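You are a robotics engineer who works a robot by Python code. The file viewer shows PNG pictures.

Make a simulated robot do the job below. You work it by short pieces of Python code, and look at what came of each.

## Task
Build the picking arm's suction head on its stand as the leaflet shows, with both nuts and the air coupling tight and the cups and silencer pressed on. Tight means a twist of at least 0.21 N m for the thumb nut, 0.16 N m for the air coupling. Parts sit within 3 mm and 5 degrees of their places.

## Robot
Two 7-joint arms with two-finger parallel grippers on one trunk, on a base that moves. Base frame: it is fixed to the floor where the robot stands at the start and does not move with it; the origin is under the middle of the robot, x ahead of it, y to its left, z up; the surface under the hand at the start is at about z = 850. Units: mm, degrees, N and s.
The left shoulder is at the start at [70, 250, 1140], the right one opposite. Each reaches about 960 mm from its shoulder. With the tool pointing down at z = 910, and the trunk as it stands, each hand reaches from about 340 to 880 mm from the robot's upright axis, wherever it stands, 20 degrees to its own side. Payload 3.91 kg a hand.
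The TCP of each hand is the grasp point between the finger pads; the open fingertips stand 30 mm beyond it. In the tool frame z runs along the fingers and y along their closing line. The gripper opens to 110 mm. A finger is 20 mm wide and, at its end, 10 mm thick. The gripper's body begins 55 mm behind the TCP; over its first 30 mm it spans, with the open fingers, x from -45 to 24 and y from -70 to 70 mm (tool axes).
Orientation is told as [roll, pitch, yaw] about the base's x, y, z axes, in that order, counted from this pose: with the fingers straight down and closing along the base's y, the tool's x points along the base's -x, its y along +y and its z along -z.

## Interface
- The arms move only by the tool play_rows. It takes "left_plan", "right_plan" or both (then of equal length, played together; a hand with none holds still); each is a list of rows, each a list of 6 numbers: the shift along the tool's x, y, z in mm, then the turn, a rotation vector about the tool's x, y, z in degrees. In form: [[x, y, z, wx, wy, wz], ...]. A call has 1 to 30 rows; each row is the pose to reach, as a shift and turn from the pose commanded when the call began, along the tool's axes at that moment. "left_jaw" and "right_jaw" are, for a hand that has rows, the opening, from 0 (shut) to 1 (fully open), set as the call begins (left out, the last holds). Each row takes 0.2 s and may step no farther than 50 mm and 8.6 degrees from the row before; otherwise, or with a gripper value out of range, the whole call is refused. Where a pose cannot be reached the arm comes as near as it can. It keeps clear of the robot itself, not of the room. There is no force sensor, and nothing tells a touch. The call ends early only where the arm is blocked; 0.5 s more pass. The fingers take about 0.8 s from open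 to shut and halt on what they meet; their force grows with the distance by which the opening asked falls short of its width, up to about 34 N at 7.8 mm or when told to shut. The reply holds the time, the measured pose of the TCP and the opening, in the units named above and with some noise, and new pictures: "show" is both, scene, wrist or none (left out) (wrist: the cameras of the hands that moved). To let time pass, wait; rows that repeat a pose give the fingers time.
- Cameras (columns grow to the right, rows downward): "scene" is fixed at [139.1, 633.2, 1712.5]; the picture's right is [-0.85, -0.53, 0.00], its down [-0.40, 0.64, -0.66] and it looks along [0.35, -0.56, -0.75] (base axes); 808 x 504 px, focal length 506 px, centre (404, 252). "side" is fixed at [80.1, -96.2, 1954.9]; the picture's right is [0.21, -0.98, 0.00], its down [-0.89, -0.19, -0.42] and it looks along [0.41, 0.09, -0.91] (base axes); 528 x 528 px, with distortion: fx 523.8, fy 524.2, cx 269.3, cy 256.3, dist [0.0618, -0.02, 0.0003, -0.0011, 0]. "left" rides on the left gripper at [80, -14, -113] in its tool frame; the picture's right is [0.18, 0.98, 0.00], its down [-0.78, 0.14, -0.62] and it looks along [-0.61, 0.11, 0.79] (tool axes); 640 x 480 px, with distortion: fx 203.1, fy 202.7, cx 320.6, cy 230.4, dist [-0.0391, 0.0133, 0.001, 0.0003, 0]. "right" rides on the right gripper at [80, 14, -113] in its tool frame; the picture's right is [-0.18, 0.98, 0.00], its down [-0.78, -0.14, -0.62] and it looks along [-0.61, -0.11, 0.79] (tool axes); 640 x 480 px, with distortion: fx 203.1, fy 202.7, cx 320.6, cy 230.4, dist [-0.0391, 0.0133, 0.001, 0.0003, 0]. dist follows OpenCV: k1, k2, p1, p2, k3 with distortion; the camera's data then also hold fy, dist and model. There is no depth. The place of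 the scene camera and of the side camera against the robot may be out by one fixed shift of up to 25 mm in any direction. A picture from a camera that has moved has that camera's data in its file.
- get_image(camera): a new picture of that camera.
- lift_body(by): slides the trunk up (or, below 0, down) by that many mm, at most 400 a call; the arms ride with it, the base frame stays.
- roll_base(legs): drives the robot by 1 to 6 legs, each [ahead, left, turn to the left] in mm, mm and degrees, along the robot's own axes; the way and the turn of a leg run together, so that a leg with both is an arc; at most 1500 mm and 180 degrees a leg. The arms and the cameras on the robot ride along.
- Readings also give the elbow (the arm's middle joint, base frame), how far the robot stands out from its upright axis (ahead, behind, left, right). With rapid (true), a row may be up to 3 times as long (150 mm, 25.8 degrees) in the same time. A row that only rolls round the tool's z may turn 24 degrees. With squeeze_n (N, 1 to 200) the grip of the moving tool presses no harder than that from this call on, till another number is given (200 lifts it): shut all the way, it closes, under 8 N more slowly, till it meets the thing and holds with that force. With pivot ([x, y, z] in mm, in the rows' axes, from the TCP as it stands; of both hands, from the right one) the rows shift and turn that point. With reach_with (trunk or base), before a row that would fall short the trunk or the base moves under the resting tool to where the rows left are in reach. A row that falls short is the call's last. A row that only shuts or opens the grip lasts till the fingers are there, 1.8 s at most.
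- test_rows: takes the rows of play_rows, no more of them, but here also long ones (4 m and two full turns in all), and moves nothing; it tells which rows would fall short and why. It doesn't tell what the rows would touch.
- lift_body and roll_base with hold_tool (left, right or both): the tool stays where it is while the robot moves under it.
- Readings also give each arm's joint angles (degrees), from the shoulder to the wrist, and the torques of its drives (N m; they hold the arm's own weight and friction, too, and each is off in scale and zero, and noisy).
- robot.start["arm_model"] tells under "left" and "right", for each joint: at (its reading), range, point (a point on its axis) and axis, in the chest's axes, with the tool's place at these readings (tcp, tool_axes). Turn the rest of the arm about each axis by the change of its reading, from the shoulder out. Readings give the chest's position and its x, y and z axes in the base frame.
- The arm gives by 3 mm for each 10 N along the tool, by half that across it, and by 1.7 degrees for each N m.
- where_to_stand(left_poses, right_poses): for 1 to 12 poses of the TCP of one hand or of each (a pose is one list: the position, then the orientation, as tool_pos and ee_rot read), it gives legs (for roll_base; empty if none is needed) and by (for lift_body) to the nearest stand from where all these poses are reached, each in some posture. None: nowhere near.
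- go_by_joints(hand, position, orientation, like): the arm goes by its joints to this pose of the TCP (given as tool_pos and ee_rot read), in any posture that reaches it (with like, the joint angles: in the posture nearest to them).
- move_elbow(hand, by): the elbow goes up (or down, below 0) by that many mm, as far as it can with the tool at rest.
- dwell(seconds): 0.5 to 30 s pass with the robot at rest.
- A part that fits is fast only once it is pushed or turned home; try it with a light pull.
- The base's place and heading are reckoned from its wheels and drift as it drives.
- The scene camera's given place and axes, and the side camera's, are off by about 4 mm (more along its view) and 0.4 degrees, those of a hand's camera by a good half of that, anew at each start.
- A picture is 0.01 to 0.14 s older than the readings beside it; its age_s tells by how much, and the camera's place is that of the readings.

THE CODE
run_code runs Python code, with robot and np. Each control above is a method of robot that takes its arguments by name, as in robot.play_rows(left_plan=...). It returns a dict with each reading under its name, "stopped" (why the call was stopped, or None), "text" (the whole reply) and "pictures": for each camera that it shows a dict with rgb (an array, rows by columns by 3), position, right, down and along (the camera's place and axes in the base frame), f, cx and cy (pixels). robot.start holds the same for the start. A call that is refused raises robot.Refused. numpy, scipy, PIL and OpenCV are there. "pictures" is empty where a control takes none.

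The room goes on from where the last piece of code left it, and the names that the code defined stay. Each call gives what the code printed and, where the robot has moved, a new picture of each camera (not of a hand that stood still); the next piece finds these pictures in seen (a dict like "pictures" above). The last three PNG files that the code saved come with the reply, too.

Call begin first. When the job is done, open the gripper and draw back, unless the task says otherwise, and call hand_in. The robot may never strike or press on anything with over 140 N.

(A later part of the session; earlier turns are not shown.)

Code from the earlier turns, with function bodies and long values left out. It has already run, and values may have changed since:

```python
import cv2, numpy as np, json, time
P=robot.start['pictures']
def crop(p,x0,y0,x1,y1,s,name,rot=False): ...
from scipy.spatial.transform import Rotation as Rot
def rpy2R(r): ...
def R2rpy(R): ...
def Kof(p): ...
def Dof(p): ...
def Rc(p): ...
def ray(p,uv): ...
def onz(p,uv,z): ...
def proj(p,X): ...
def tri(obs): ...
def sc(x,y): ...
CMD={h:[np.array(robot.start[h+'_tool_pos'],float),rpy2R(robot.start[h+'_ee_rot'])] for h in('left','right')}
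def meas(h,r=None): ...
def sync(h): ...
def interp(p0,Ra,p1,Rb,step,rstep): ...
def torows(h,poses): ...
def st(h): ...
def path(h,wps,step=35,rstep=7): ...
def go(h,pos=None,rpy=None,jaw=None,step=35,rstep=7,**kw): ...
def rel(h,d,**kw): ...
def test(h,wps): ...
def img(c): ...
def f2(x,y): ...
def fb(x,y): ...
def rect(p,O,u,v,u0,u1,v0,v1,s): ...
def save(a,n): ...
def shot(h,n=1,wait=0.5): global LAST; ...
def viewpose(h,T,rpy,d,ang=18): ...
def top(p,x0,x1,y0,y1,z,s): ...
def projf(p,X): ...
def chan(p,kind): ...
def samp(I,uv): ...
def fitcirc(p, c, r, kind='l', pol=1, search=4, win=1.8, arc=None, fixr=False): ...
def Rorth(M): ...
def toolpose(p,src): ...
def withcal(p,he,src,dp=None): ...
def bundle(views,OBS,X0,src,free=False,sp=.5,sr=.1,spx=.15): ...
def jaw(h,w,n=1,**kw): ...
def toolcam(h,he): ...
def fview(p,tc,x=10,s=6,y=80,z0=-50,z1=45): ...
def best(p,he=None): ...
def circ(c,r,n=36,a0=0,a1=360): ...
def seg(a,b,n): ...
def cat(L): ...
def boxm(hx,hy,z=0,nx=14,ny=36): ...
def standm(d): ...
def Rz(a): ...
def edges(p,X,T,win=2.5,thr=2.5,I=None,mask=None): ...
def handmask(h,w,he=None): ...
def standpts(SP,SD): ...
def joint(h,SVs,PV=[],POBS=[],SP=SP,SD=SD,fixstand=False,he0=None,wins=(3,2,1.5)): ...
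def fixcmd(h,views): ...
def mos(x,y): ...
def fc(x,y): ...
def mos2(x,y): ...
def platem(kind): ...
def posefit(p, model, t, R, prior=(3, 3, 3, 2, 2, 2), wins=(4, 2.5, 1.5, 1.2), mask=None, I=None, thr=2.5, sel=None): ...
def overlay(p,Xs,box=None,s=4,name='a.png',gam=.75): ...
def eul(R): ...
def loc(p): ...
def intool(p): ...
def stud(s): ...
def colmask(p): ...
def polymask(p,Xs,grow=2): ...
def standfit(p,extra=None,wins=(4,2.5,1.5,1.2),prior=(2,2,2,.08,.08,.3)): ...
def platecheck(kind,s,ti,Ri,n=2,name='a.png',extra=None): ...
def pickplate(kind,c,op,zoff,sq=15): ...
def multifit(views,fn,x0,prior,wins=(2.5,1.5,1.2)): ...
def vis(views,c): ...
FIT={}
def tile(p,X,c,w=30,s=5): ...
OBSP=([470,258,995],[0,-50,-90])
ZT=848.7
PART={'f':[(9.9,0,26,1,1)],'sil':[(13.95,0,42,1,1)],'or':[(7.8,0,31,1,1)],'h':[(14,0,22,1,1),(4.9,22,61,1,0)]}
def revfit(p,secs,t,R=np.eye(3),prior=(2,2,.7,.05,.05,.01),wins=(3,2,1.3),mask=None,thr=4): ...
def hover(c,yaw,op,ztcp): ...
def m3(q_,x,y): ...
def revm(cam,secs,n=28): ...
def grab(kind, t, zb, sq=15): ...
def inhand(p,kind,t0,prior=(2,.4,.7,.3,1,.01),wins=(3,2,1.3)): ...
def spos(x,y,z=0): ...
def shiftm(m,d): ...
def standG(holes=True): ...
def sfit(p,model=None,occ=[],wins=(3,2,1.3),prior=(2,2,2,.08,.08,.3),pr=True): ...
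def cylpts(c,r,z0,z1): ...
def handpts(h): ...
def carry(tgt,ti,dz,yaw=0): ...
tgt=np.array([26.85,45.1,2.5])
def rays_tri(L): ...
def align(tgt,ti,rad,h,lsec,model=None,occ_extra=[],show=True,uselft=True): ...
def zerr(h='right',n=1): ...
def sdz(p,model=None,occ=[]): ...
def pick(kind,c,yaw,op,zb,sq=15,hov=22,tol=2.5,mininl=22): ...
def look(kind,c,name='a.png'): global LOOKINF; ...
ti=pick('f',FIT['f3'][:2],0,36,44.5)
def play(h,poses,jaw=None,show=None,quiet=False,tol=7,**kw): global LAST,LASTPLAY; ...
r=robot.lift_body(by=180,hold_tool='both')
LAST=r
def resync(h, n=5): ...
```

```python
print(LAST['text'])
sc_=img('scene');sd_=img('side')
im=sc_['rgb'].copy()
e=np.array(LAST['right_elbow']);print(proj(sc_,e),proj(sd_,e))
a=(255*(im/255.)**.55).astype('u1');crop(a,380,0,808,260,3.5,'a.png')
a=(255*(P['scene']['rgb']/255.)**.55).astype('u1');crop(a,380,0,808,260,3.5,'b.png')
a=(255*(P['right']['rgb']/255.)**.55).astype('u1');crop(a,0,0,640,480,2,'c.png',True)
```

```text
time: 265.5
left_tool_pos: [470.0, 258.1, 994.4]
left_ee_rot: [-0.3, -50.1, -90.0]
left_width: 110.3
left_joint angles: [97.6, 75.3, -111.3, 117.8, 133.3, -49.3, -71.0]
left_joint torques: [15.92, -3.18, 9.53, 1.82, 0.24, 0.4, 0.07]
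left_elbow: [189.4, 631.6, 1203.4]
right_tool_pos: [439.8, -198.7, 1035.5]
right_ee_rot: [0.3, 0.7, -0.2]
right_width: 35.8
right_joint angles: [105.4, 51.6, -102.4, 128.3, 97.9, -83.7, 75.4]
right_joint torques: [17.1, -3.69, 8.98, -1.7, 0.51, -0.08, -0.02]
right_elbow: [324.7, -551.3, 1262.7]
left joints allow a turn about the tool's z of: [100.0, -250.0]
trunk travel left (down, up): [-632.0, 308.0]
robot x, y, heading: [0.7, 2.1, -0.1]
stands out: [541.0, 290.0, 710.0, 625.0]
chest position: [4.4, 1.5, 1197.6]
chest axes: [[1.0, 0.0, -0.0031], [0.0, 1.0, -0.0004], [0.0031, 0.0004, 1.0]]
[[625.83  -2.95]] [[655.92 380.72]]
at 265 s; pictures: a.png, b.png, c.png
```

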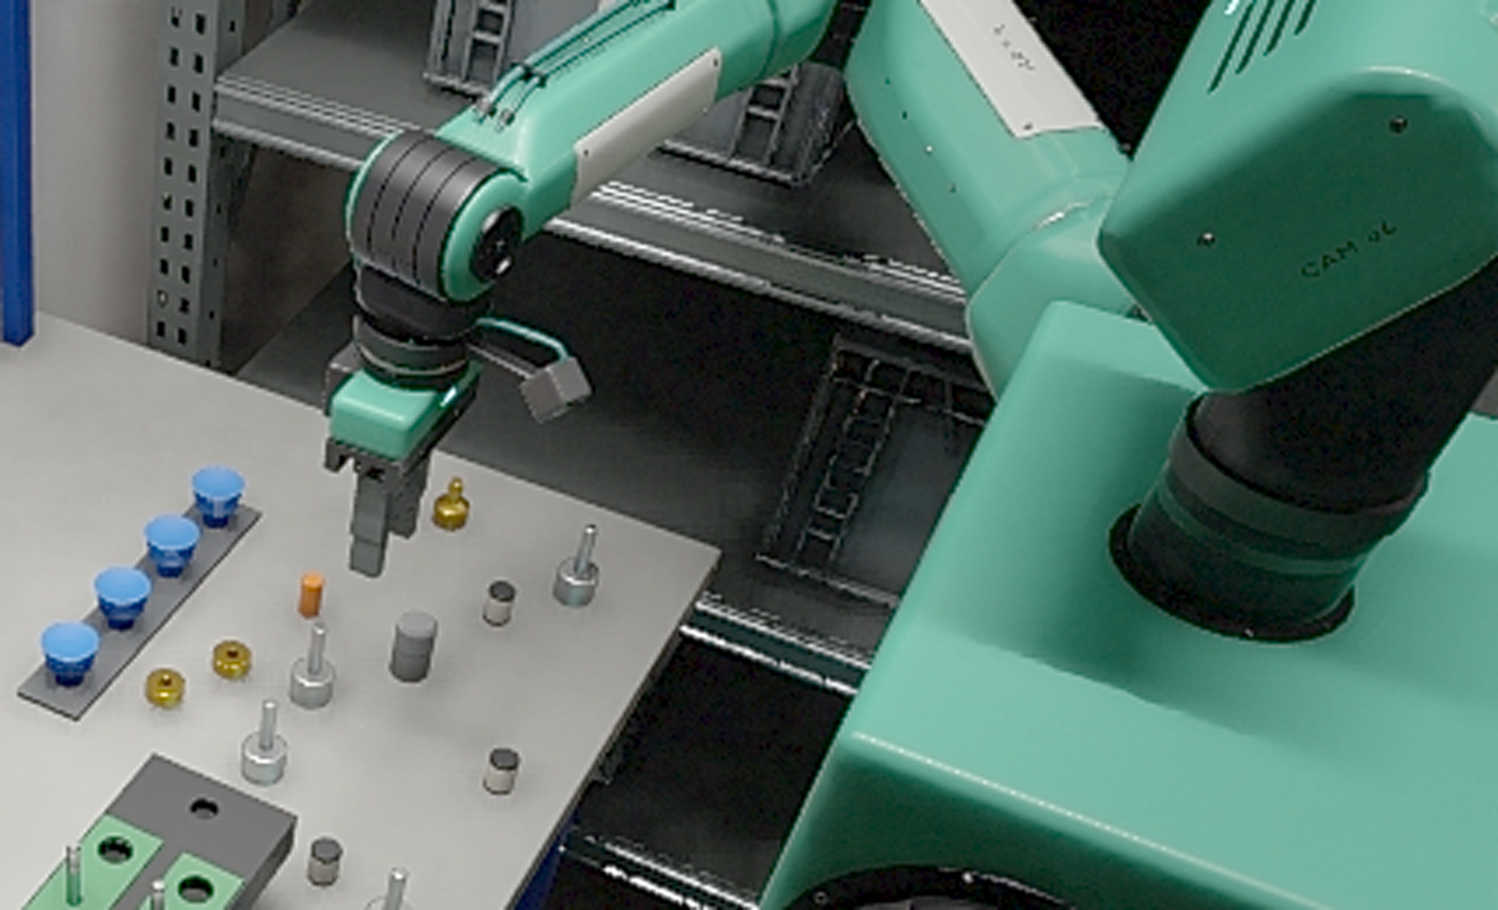

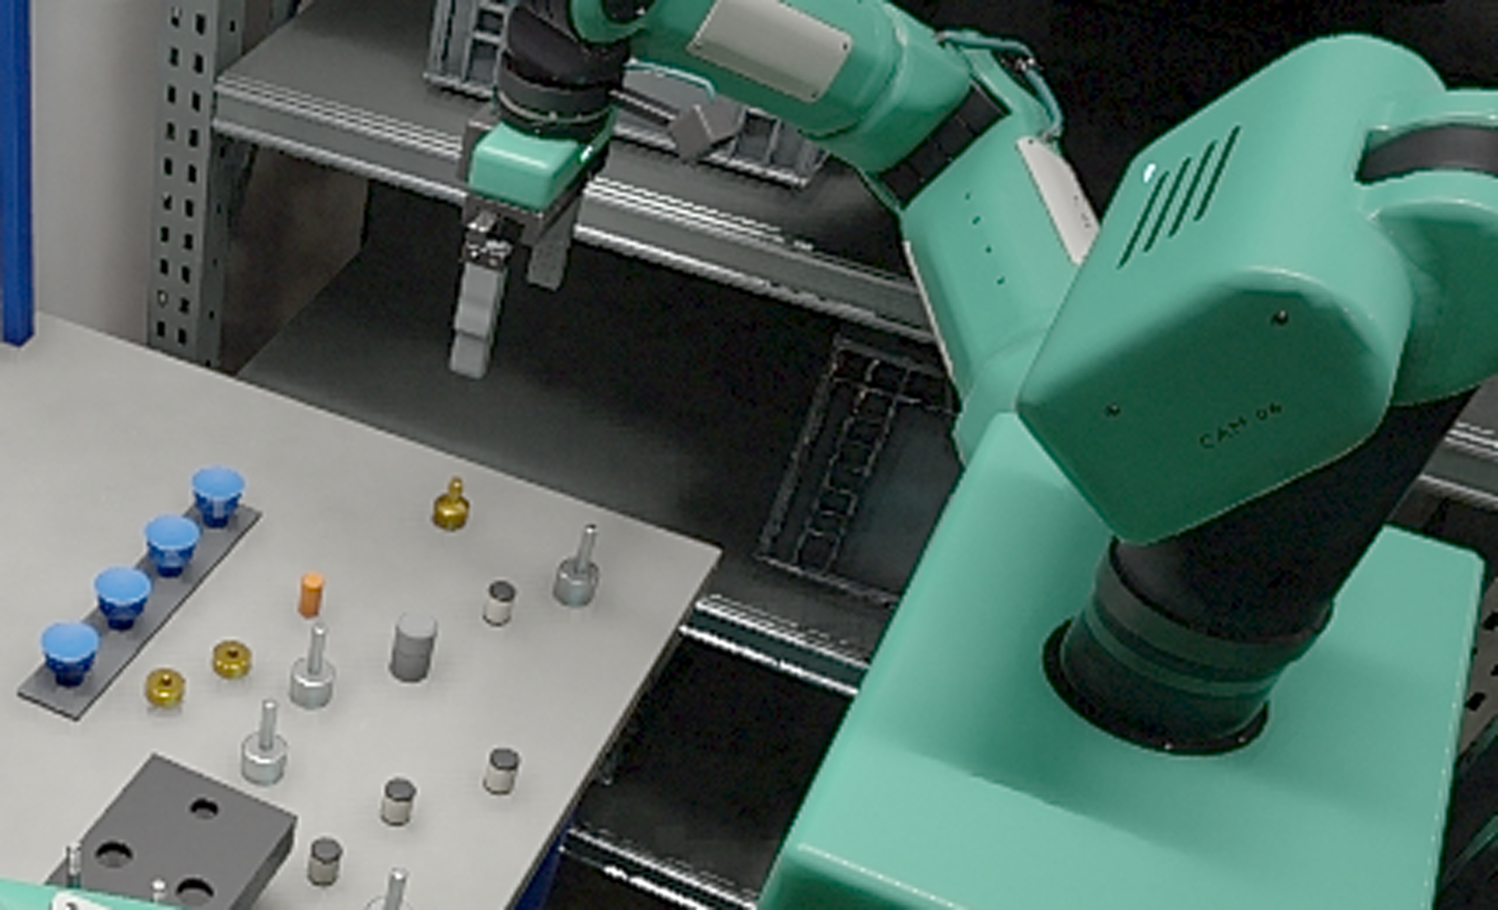

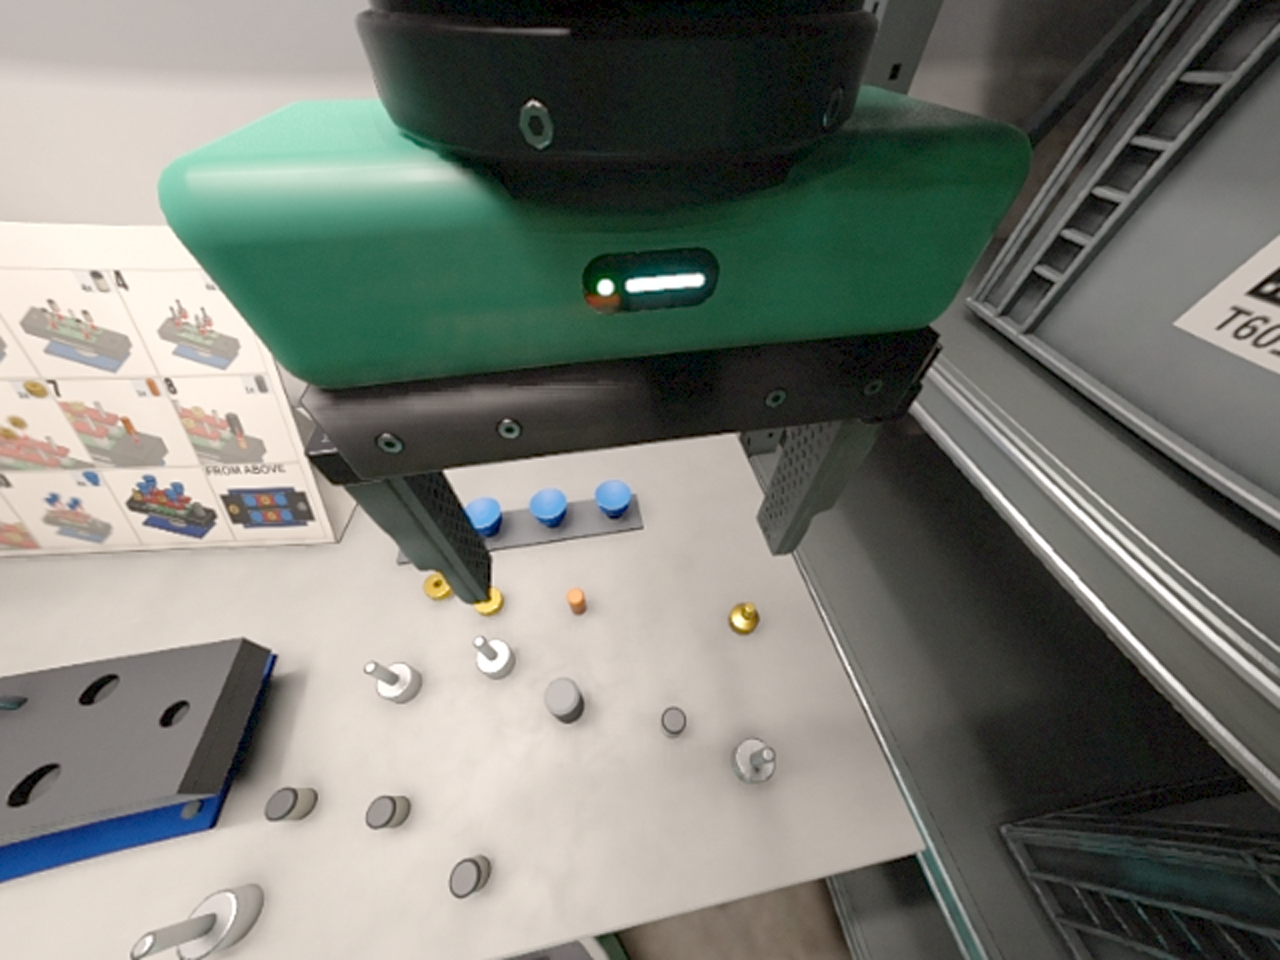

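```python
print('tote corner',tri([(P['scene'],(501.4,22.9)),(P['right'],(155,327.5))]))
print('table corner',onz(P['right'],(639-924/2,479-852/2),849),onz(P['scene'],(380+720/3.5,551/3.5),849+15))
r=robot.move_elbow(hand='right',by=-25);LAST=r;print(r['text'])
go('left',[520,300,1120],[0,-70,-90],quiet=True)
go('left',[560,200,1260],[0,-112,-90])
E1=shot('left',3)
go('left',[700,200,1290],[0,-112,-105])
E2=shot('left',3)
for E,n in((E1,'a.png'),(E2,'b.png')):
    a=(255*(E['rgb']/255.)**.55).astype('u1');crop(a,120,0,520,280,3.5,n,True)
```

```text
tote corner (array([ 636.73, -665.24, 1077.41]), [10.74, 10.74])
table corner [ 286.78 -520.41  849.  ] [ 294.82 -534.01  864.  ]
time: 266.4
left_tool_pos: [470.0, 258.1, 993.9]
left_ee_rot: [-0.3, -50.1, -90.0]
left_width: 110.3
left_joint angles: [97.5, 75.2, -111.3, 117.7, 133.3, -49.3, -71.1]
left_joint torques: [16.14, -2.67, 9.14, 1.23, 0.31, 0.4, 0.07]
left_elbow: [189.4, 631.6, 1203.4]
right_tool_pos: [439.5, -198.5, 1035.6]
right_ee_rot: [0.3, 0.7, -0.2]
right_width: 35.8
right_joint angles: [100.1, 52.2, -96.2, 128.3, 96.5, -87.3, 75.9]
right_joint torques: [18.14, -2.61, 9.06, -1.45, 0.39, 0.02, -0.02]
right_elbow: [326.0, -552.8, 1234.9]
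trunk travel left (down, up): [-632.0, 308.0]
robot x, y, heading: [0.7, 2.1, -0.1]
stands out: [541.0, 290.0, 710.0, 625.0]
chest position: [4.2, 1.8, 1197.5]
chest axes: [[1.0, 0.0, -0.003], [0.0, 1.0, -0.0007], [0.003, 0.0007, 1.0]]
l t 269.7 pos [ 561.   198.9 1259.1] rpy [-179.7  -68.    89.7] err [ 1.  -1.1 -0.9] [ 0.    0.11 -0.02] w 110.3
l t 272.2 pos [ 700.3  199.2 1289.7] rpy [179.8 -68.   75. ] err [ 0.3 -0.8 -0.3] [-0.02 -0.07 -0.19] w 110.3
at 273 s; pictures: scene, left, side, a.png, b.png
```

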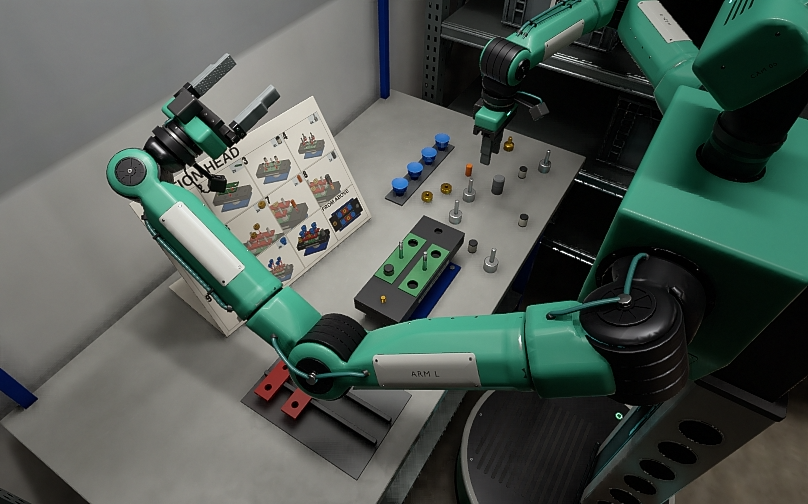

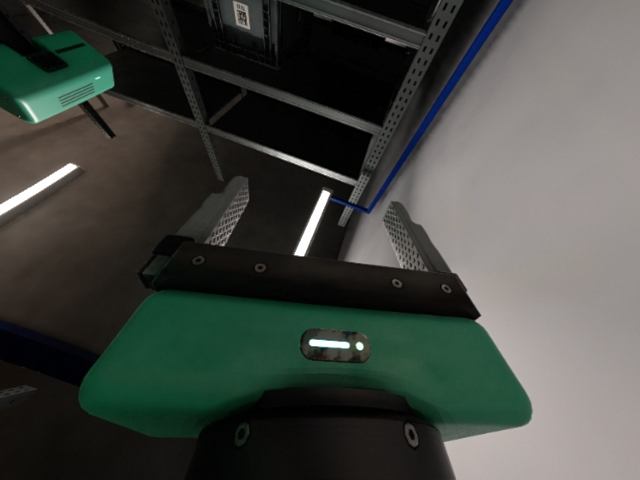

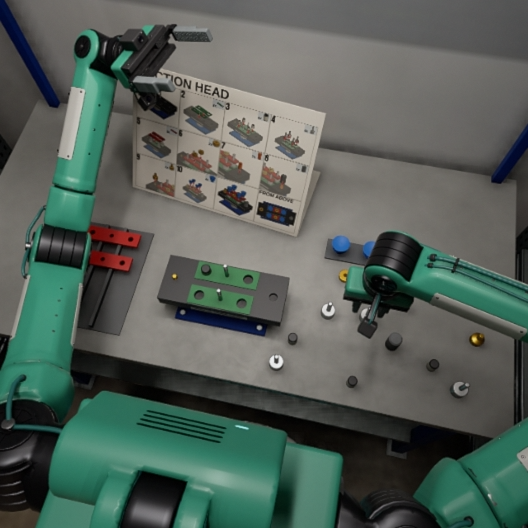

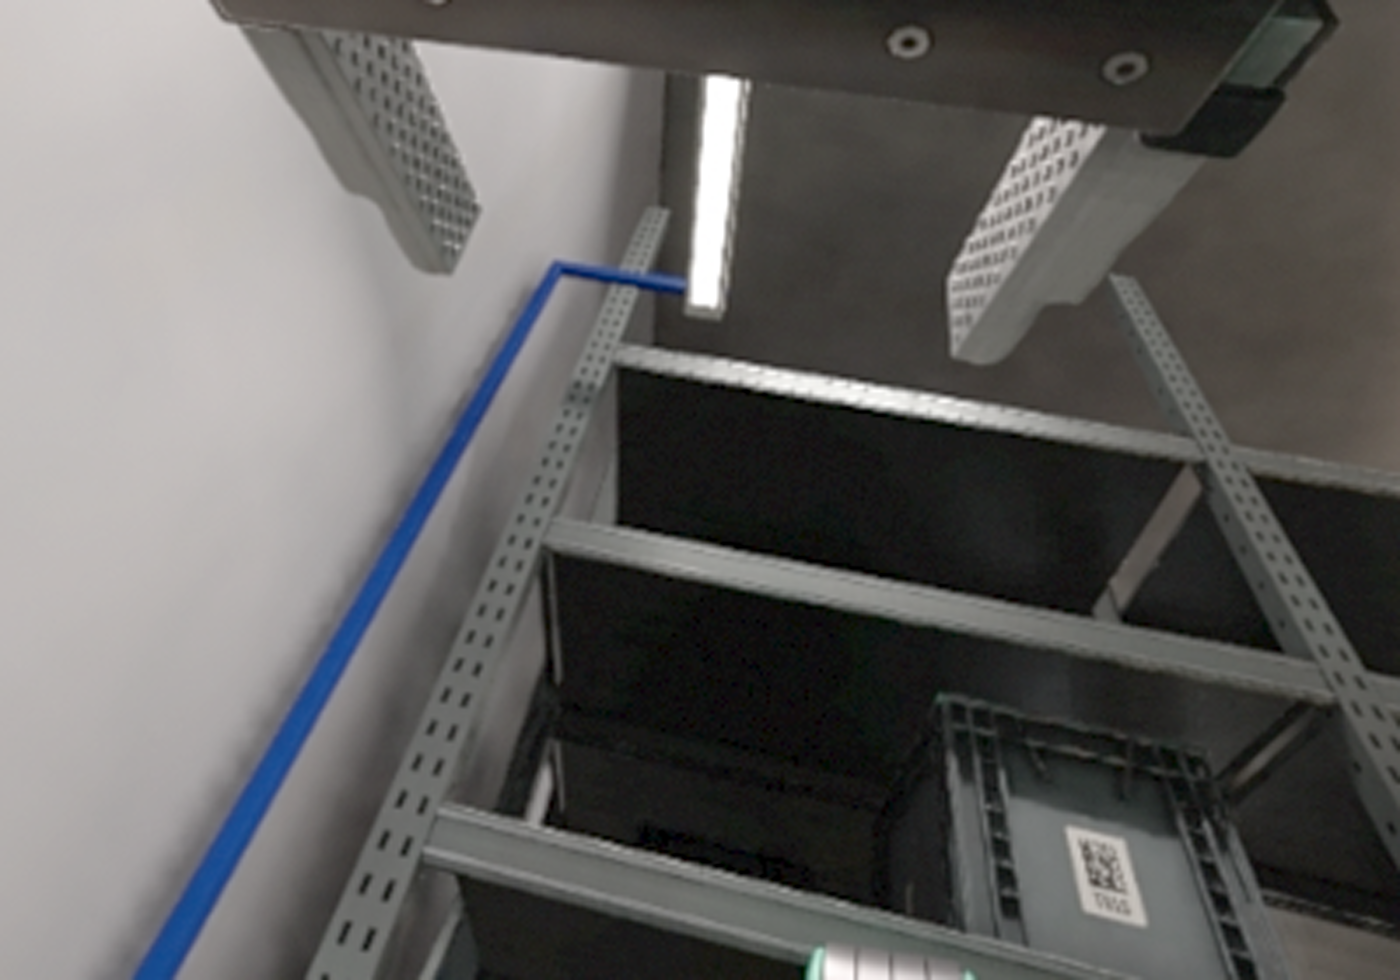

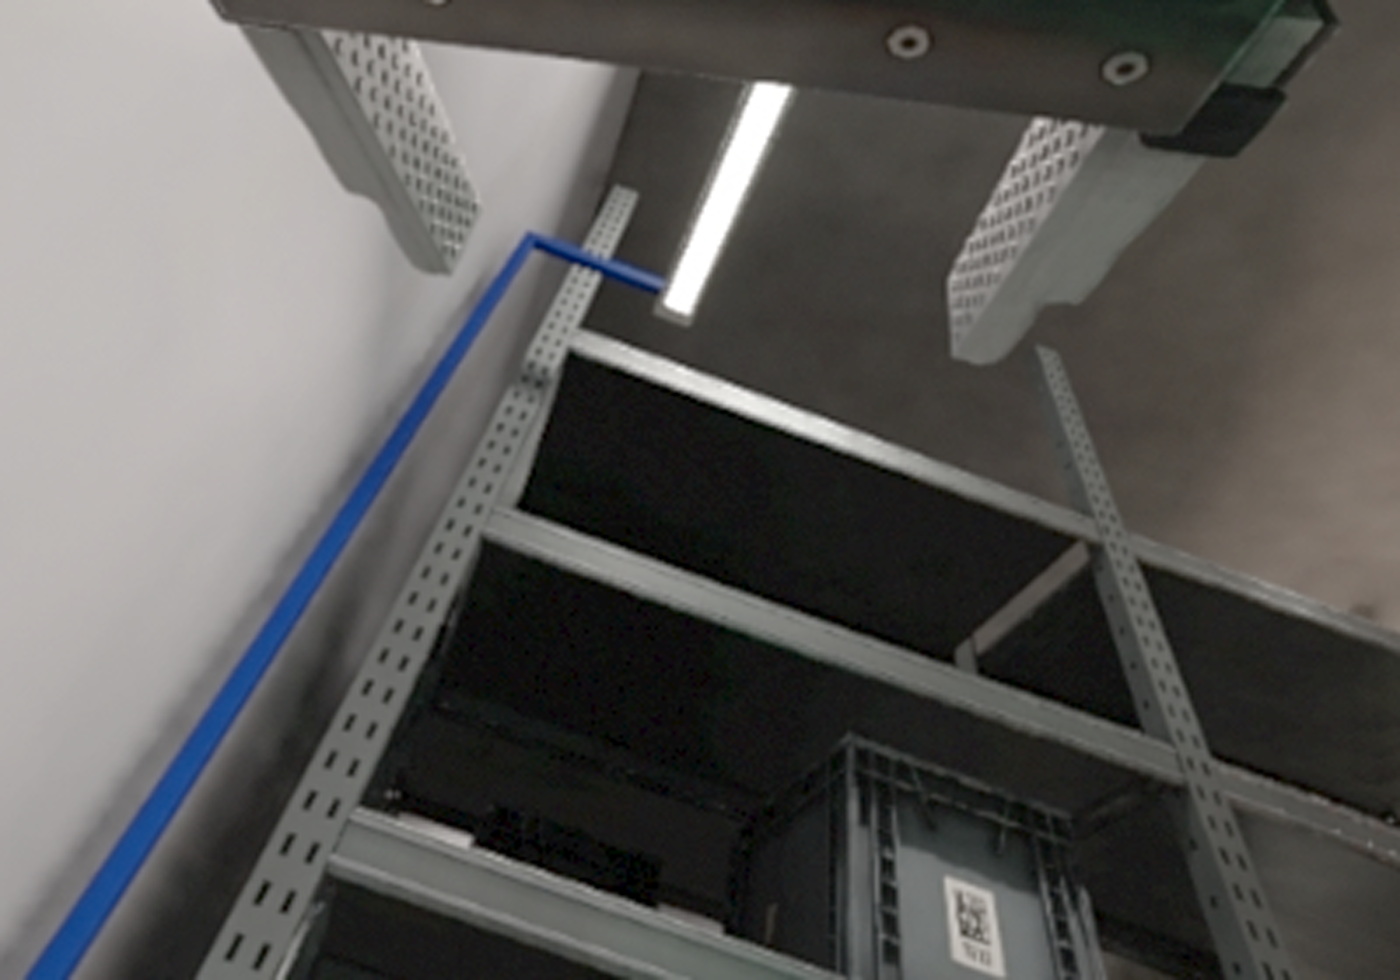

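```python
g=lambda q:(519-((q[0]+.5)/3.5-.5),279-((q[1]+.5)/3.5-.5))
e1,e2=best(E1),best(E2)
for k,(a,b) in {'beam3 bottom':((422,862),(328,872)),'beam3 top':((441,803),(355,811)),'beam4 bot':((541,546),(483,538)),'beam4 bot near':((1335,703),(1183,782)),'beam4 top near':((1318,660),(1172,745)),'tote':((940,695),(850,736))}.items():
    print(k,tri([(e1,g(a)),(e2,g(b))]))
go('left',[700,0,1270],[0,-78,-120])
E3=shot('left',3)
a=(255*(E3['rgb']/255.)**.55).astype('u1');crop(a,120,0,520,280,3.5,'a.png',True)
```

```text
beam3 bottom (array([ 772.32, -581.74, 1336.58]), [0.23, 0.23])
beam3 top (array([ 772.02, -568.97, 1374.45]), [0.42, 0.42])
beam4 bot (array([ 768.84, -566.52, 1633.78]), [0.05, 0.05])
beam4 bot near (array([-172.09, -605.15, 1655.42]), [2.49, 2.49])
beam4 top near (array([-184.52, -612.18, 1703.91]), [0.33, 0.33])
tote (array([ 277.78, -629.18, 1590.55]), [1.84, 1.84])
l t 274.4 pos [ 700.5   -2.6 1268.8] rpy [  -0.4  -78.  -119.8] err [ 0.5 -2.6 -1.2] [ 0.04  0.07 -0.19] w 110.3
at 275 s; pictures: scene, left, side, a.png
```

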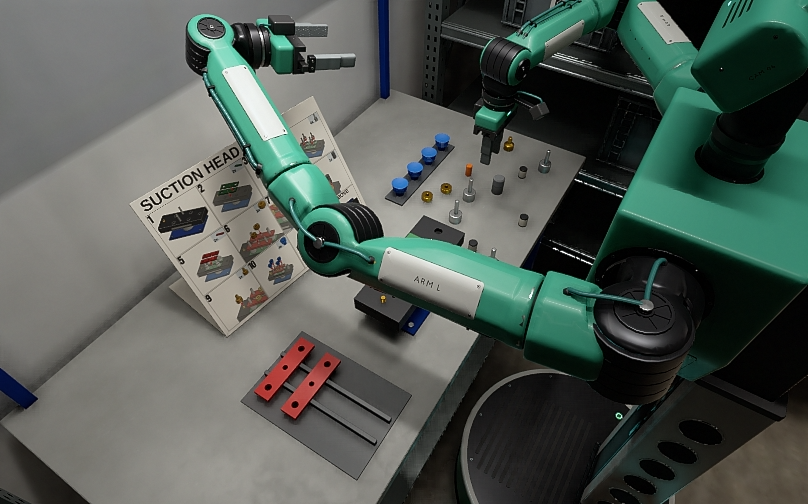

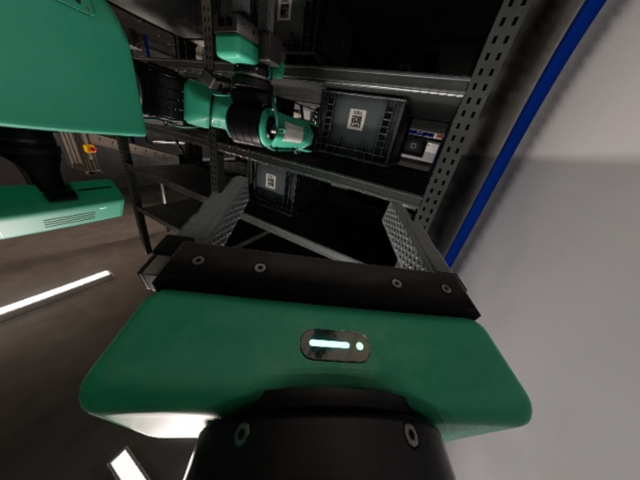

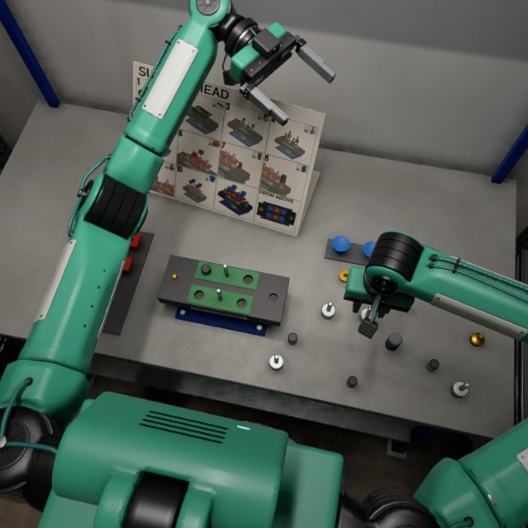

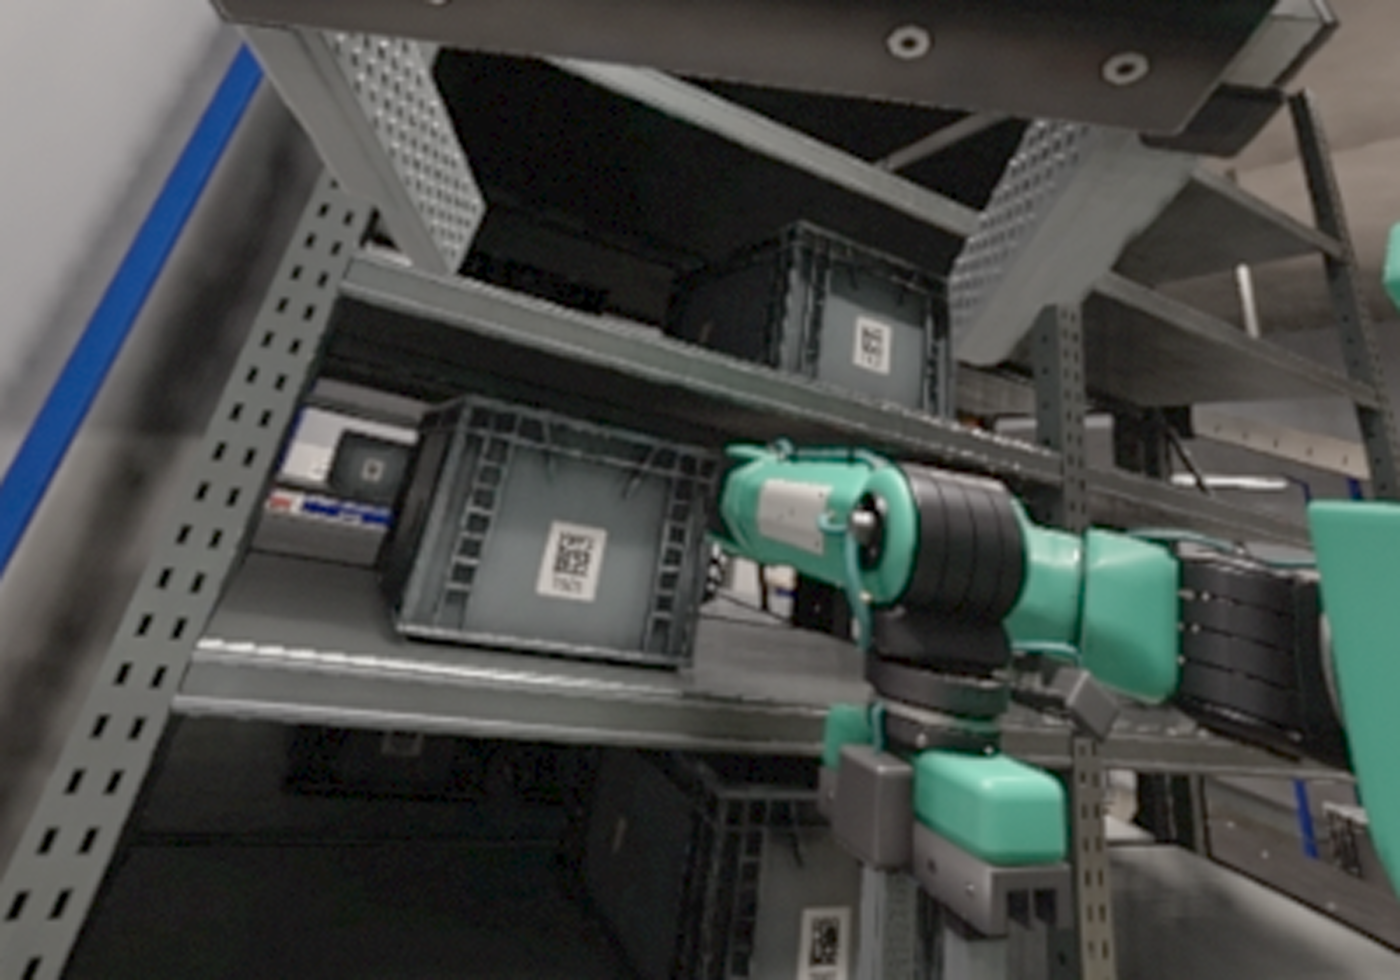

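```python
go('left',[560,250,1200],[0,-60,-90],quiet=True)
go('left',[500,380,1100],[0,0,0],quiet=True);print(LAST['left_elbow'])
go('left',[520,450,1120],[0,-40,70]);print(LAST['left_elbow'],LAST['left_joint angles'])
E4=shot('left',2)
go('left',[650,450,1170],[0,-40,80]);print(LAST['left_elbow'],LAST['left_joint angles'])
E5=shot('left',2)
for E,n in((E4,'a.png'),(E5,'b.png')):
    a=(255*(E['rgb']/255.)**.55).astype('u1');crop(a,0,0,640,300,2.5,n,True)
```

```text
[241.6, 612.3, 1162.3]
l t 284.2 pos [ 520.8  449.5 1119.3] rpy [ -0.2 -39.8  70.4] err [ 0.8 -0.5 -0.7] [-0.24 -0.08  0.27] w 110.3
[235.1, 613.7, 1223.6] [95.6, 68.1, -86.0, 120.2, 59.5, -115.7, 112.0]
l t 286.0 pos [ 650.3  449.6 1169.1] rpy [  0.  -40.1  80.1] err [ 0.3 -0.4 -0.9] [ 0.1  -0.02  0.1 ] w 110.3
[326.0, 541.6, 1295.4] [111.3, 50.0, -103.9, 90.2, 66.4, -110.1, 111.3]
at 287 s; pictures: scene, left, side, a.png, b.png
```

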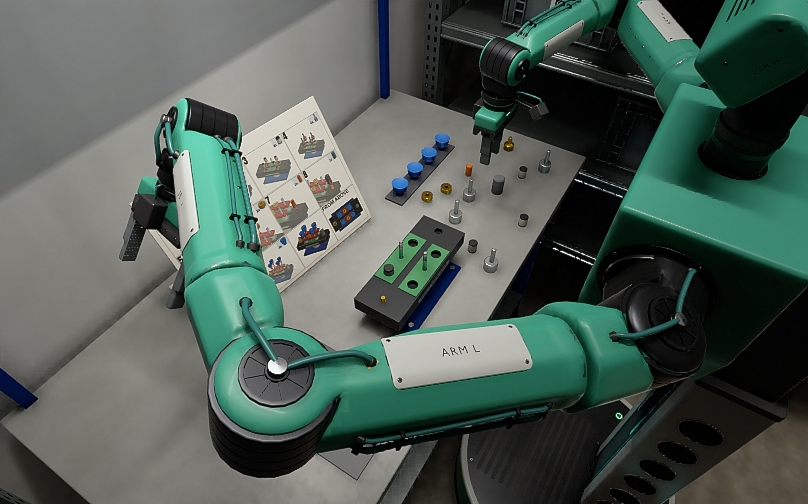

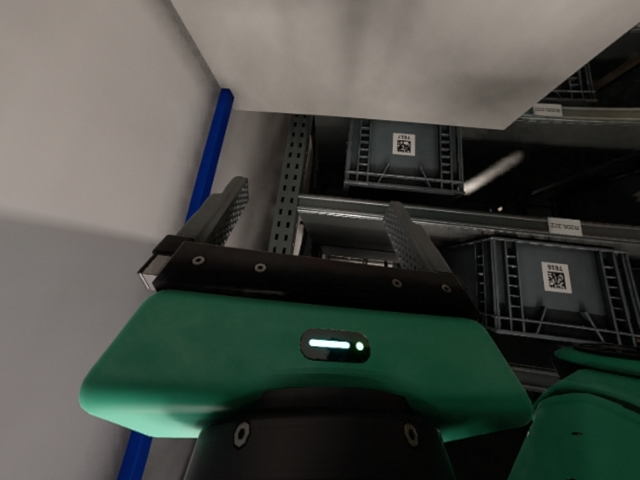

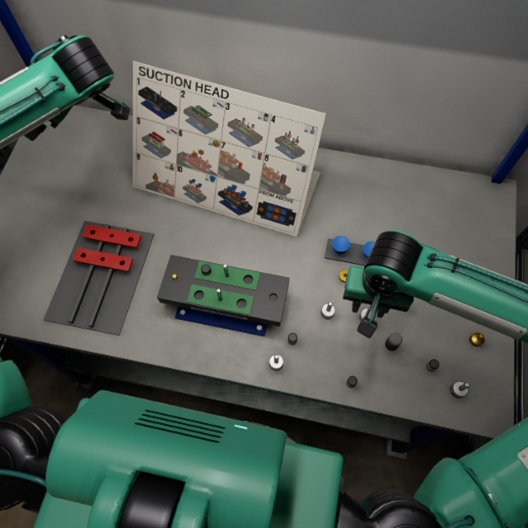

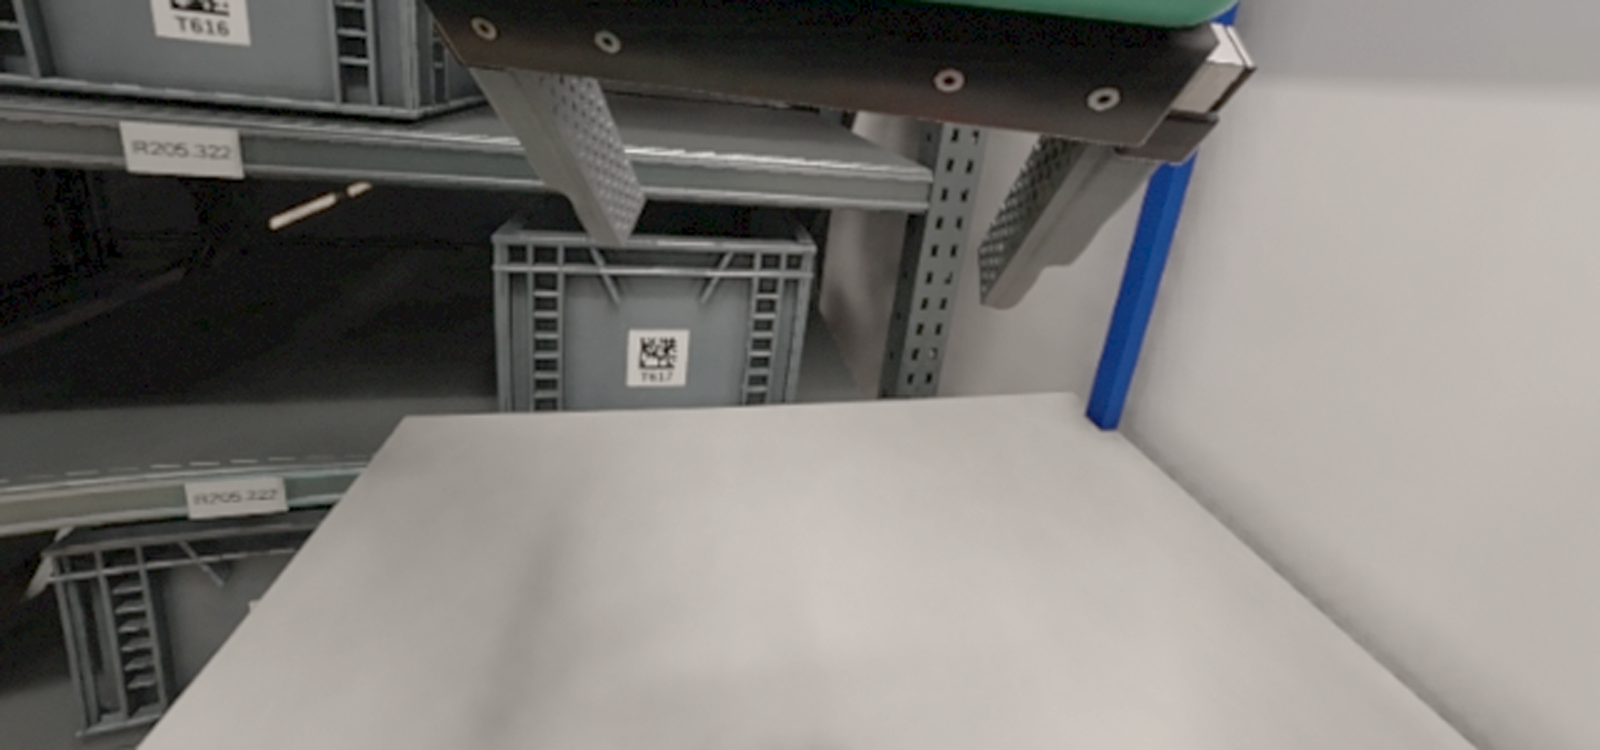

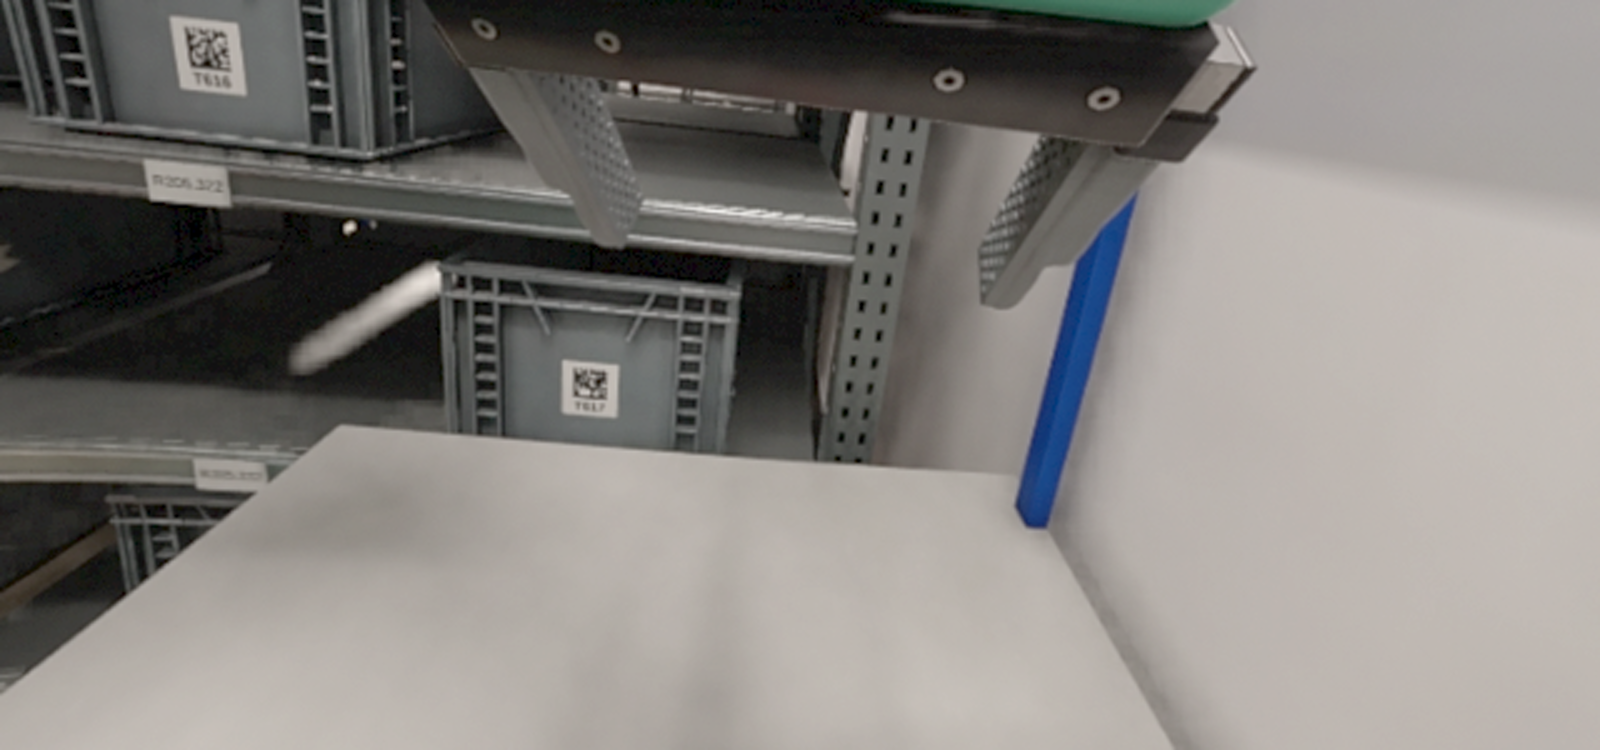

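```python
g=lambda q:(639-((q[0]+.5)/2.5-.5),299-((q[1]+.5)/2.5-.5))
e4,e5=best(E4),best(E5)
for k,(a,b) in {'label':((243,179),(231,207)),'beam end':((929,211),(853,262)),'table corner':((405,417),(339,425)),'low label':((287,510),(268,489)),'post':((1110,428),(1036,526))}.items():
    print(k,tri([(e4,g(a)),(e5,g(b))]))
go('left',[520,300,1120],[0,0,0]);print(LAST['left_elbow'],LAST['left_joint angles'],LAST['stands out'])
```

```text
label (array([ 161.73,  764.72, 1024.46]), [0.61, 0.61])
beam end (array([ 731.05,  763.36, 1027.8 ]), [1.66, 1.66])
table corner (array([289.02, 708.21, 853.36]), [0.31, 0.31])
low label (array([166.13, 759.73, 723.66]), [1.24, 1.24])
post (array([889.68, 645.45, 858.45]), [0.36, 0.36])
l t 289.7 pos [ 521.   299.5 1120. ] rpy [ 0.  -0.3  0.1] err [ 1.  -0.5  0. ] [ 0.  -0.3  0.1] w 110.3
[281.6, 581.7, 1275.3] [109.7, 58.9, -97.2, 112.5, 102.7, -94.9, 53.6] [575.0, 290.0, 658.0, 625.0]
at 290 s; pictures: scene, left, side
```

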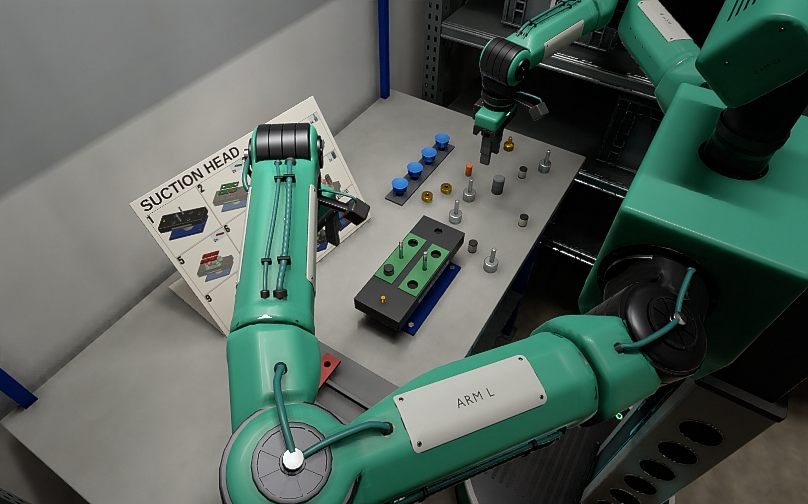

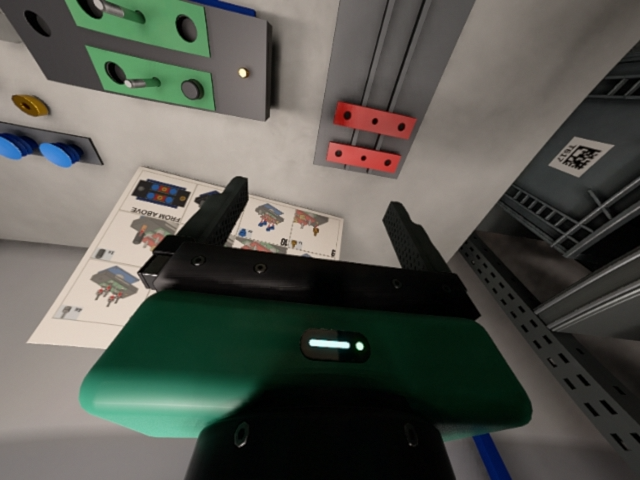

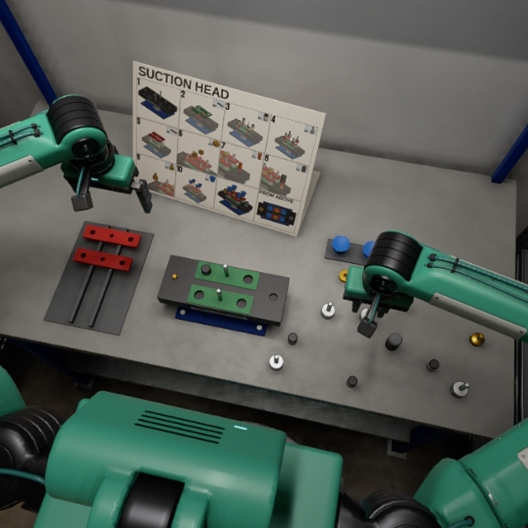

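```python
go('left',[560,250,1120],[0,0,0],quiet=True)
r=robot.move_elbow(hand='left',by=170);LAST=r;print(r['left_elbow'],r['left_joint angles'],r['stands out'],r['stopped'])
assert r['stands out'][2]+120<735
r=robot.roll_base(legs=[[-100,120,0]]);LAST=r;print(r['text'])
```

```text
[291.0, 464.0, 1457.1] [141.6, 34.0, -145.2, 105.3, 127.9, -64.8, 41.9] [619.0, 290.0, 549.0, 626.0] None
time: 294.8
left_tool_pos: [463.4, 366.9, 1119.8]
left_ee_rot: [-0.1, 0.0, 0.1]
left_width: 110.3
left_joint angles: [141.5, 34.0, -145.1, 105.3, 127.8, -64.9, 41.9]
left_joint torques: [22.6, -7.09, 7.03, -4.88, -0.2, 0.1, 0.25]
left_elbow: [194.1, 582.0, 1455.6]
right_tool_pos: [340.2, -79.6, 1035.7]
right_ee_rot: [0.3, 0.6, -0.3]
right_width: 35.8
right_joint angles: [98.8, 52.2, -95.8, 128.5, 95.4, -87.4, 76.1]
right_joint torques: [17.13, -3.3, 8.36, -1.39, 0.49, -0.1, -0.09]
right_elbow: [228.7, -434.8, 1239.0]
trunk travel left (down, up): [-637.0, 303.0]
robot x, y, heading: [-100.8, 119.5, -0.1]
stands out: [620.0, 290.0, 550.0, 626.0]
chest position: [-94.1, 118.1, 1202.8]
chest axes: [[1.0, -0.0004, -0.0037], [0.0004, 1.0, 0.0003], [0.0037, -0.0003, 1.0]]
at 295 s; pictures: scene, right, left, side
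```

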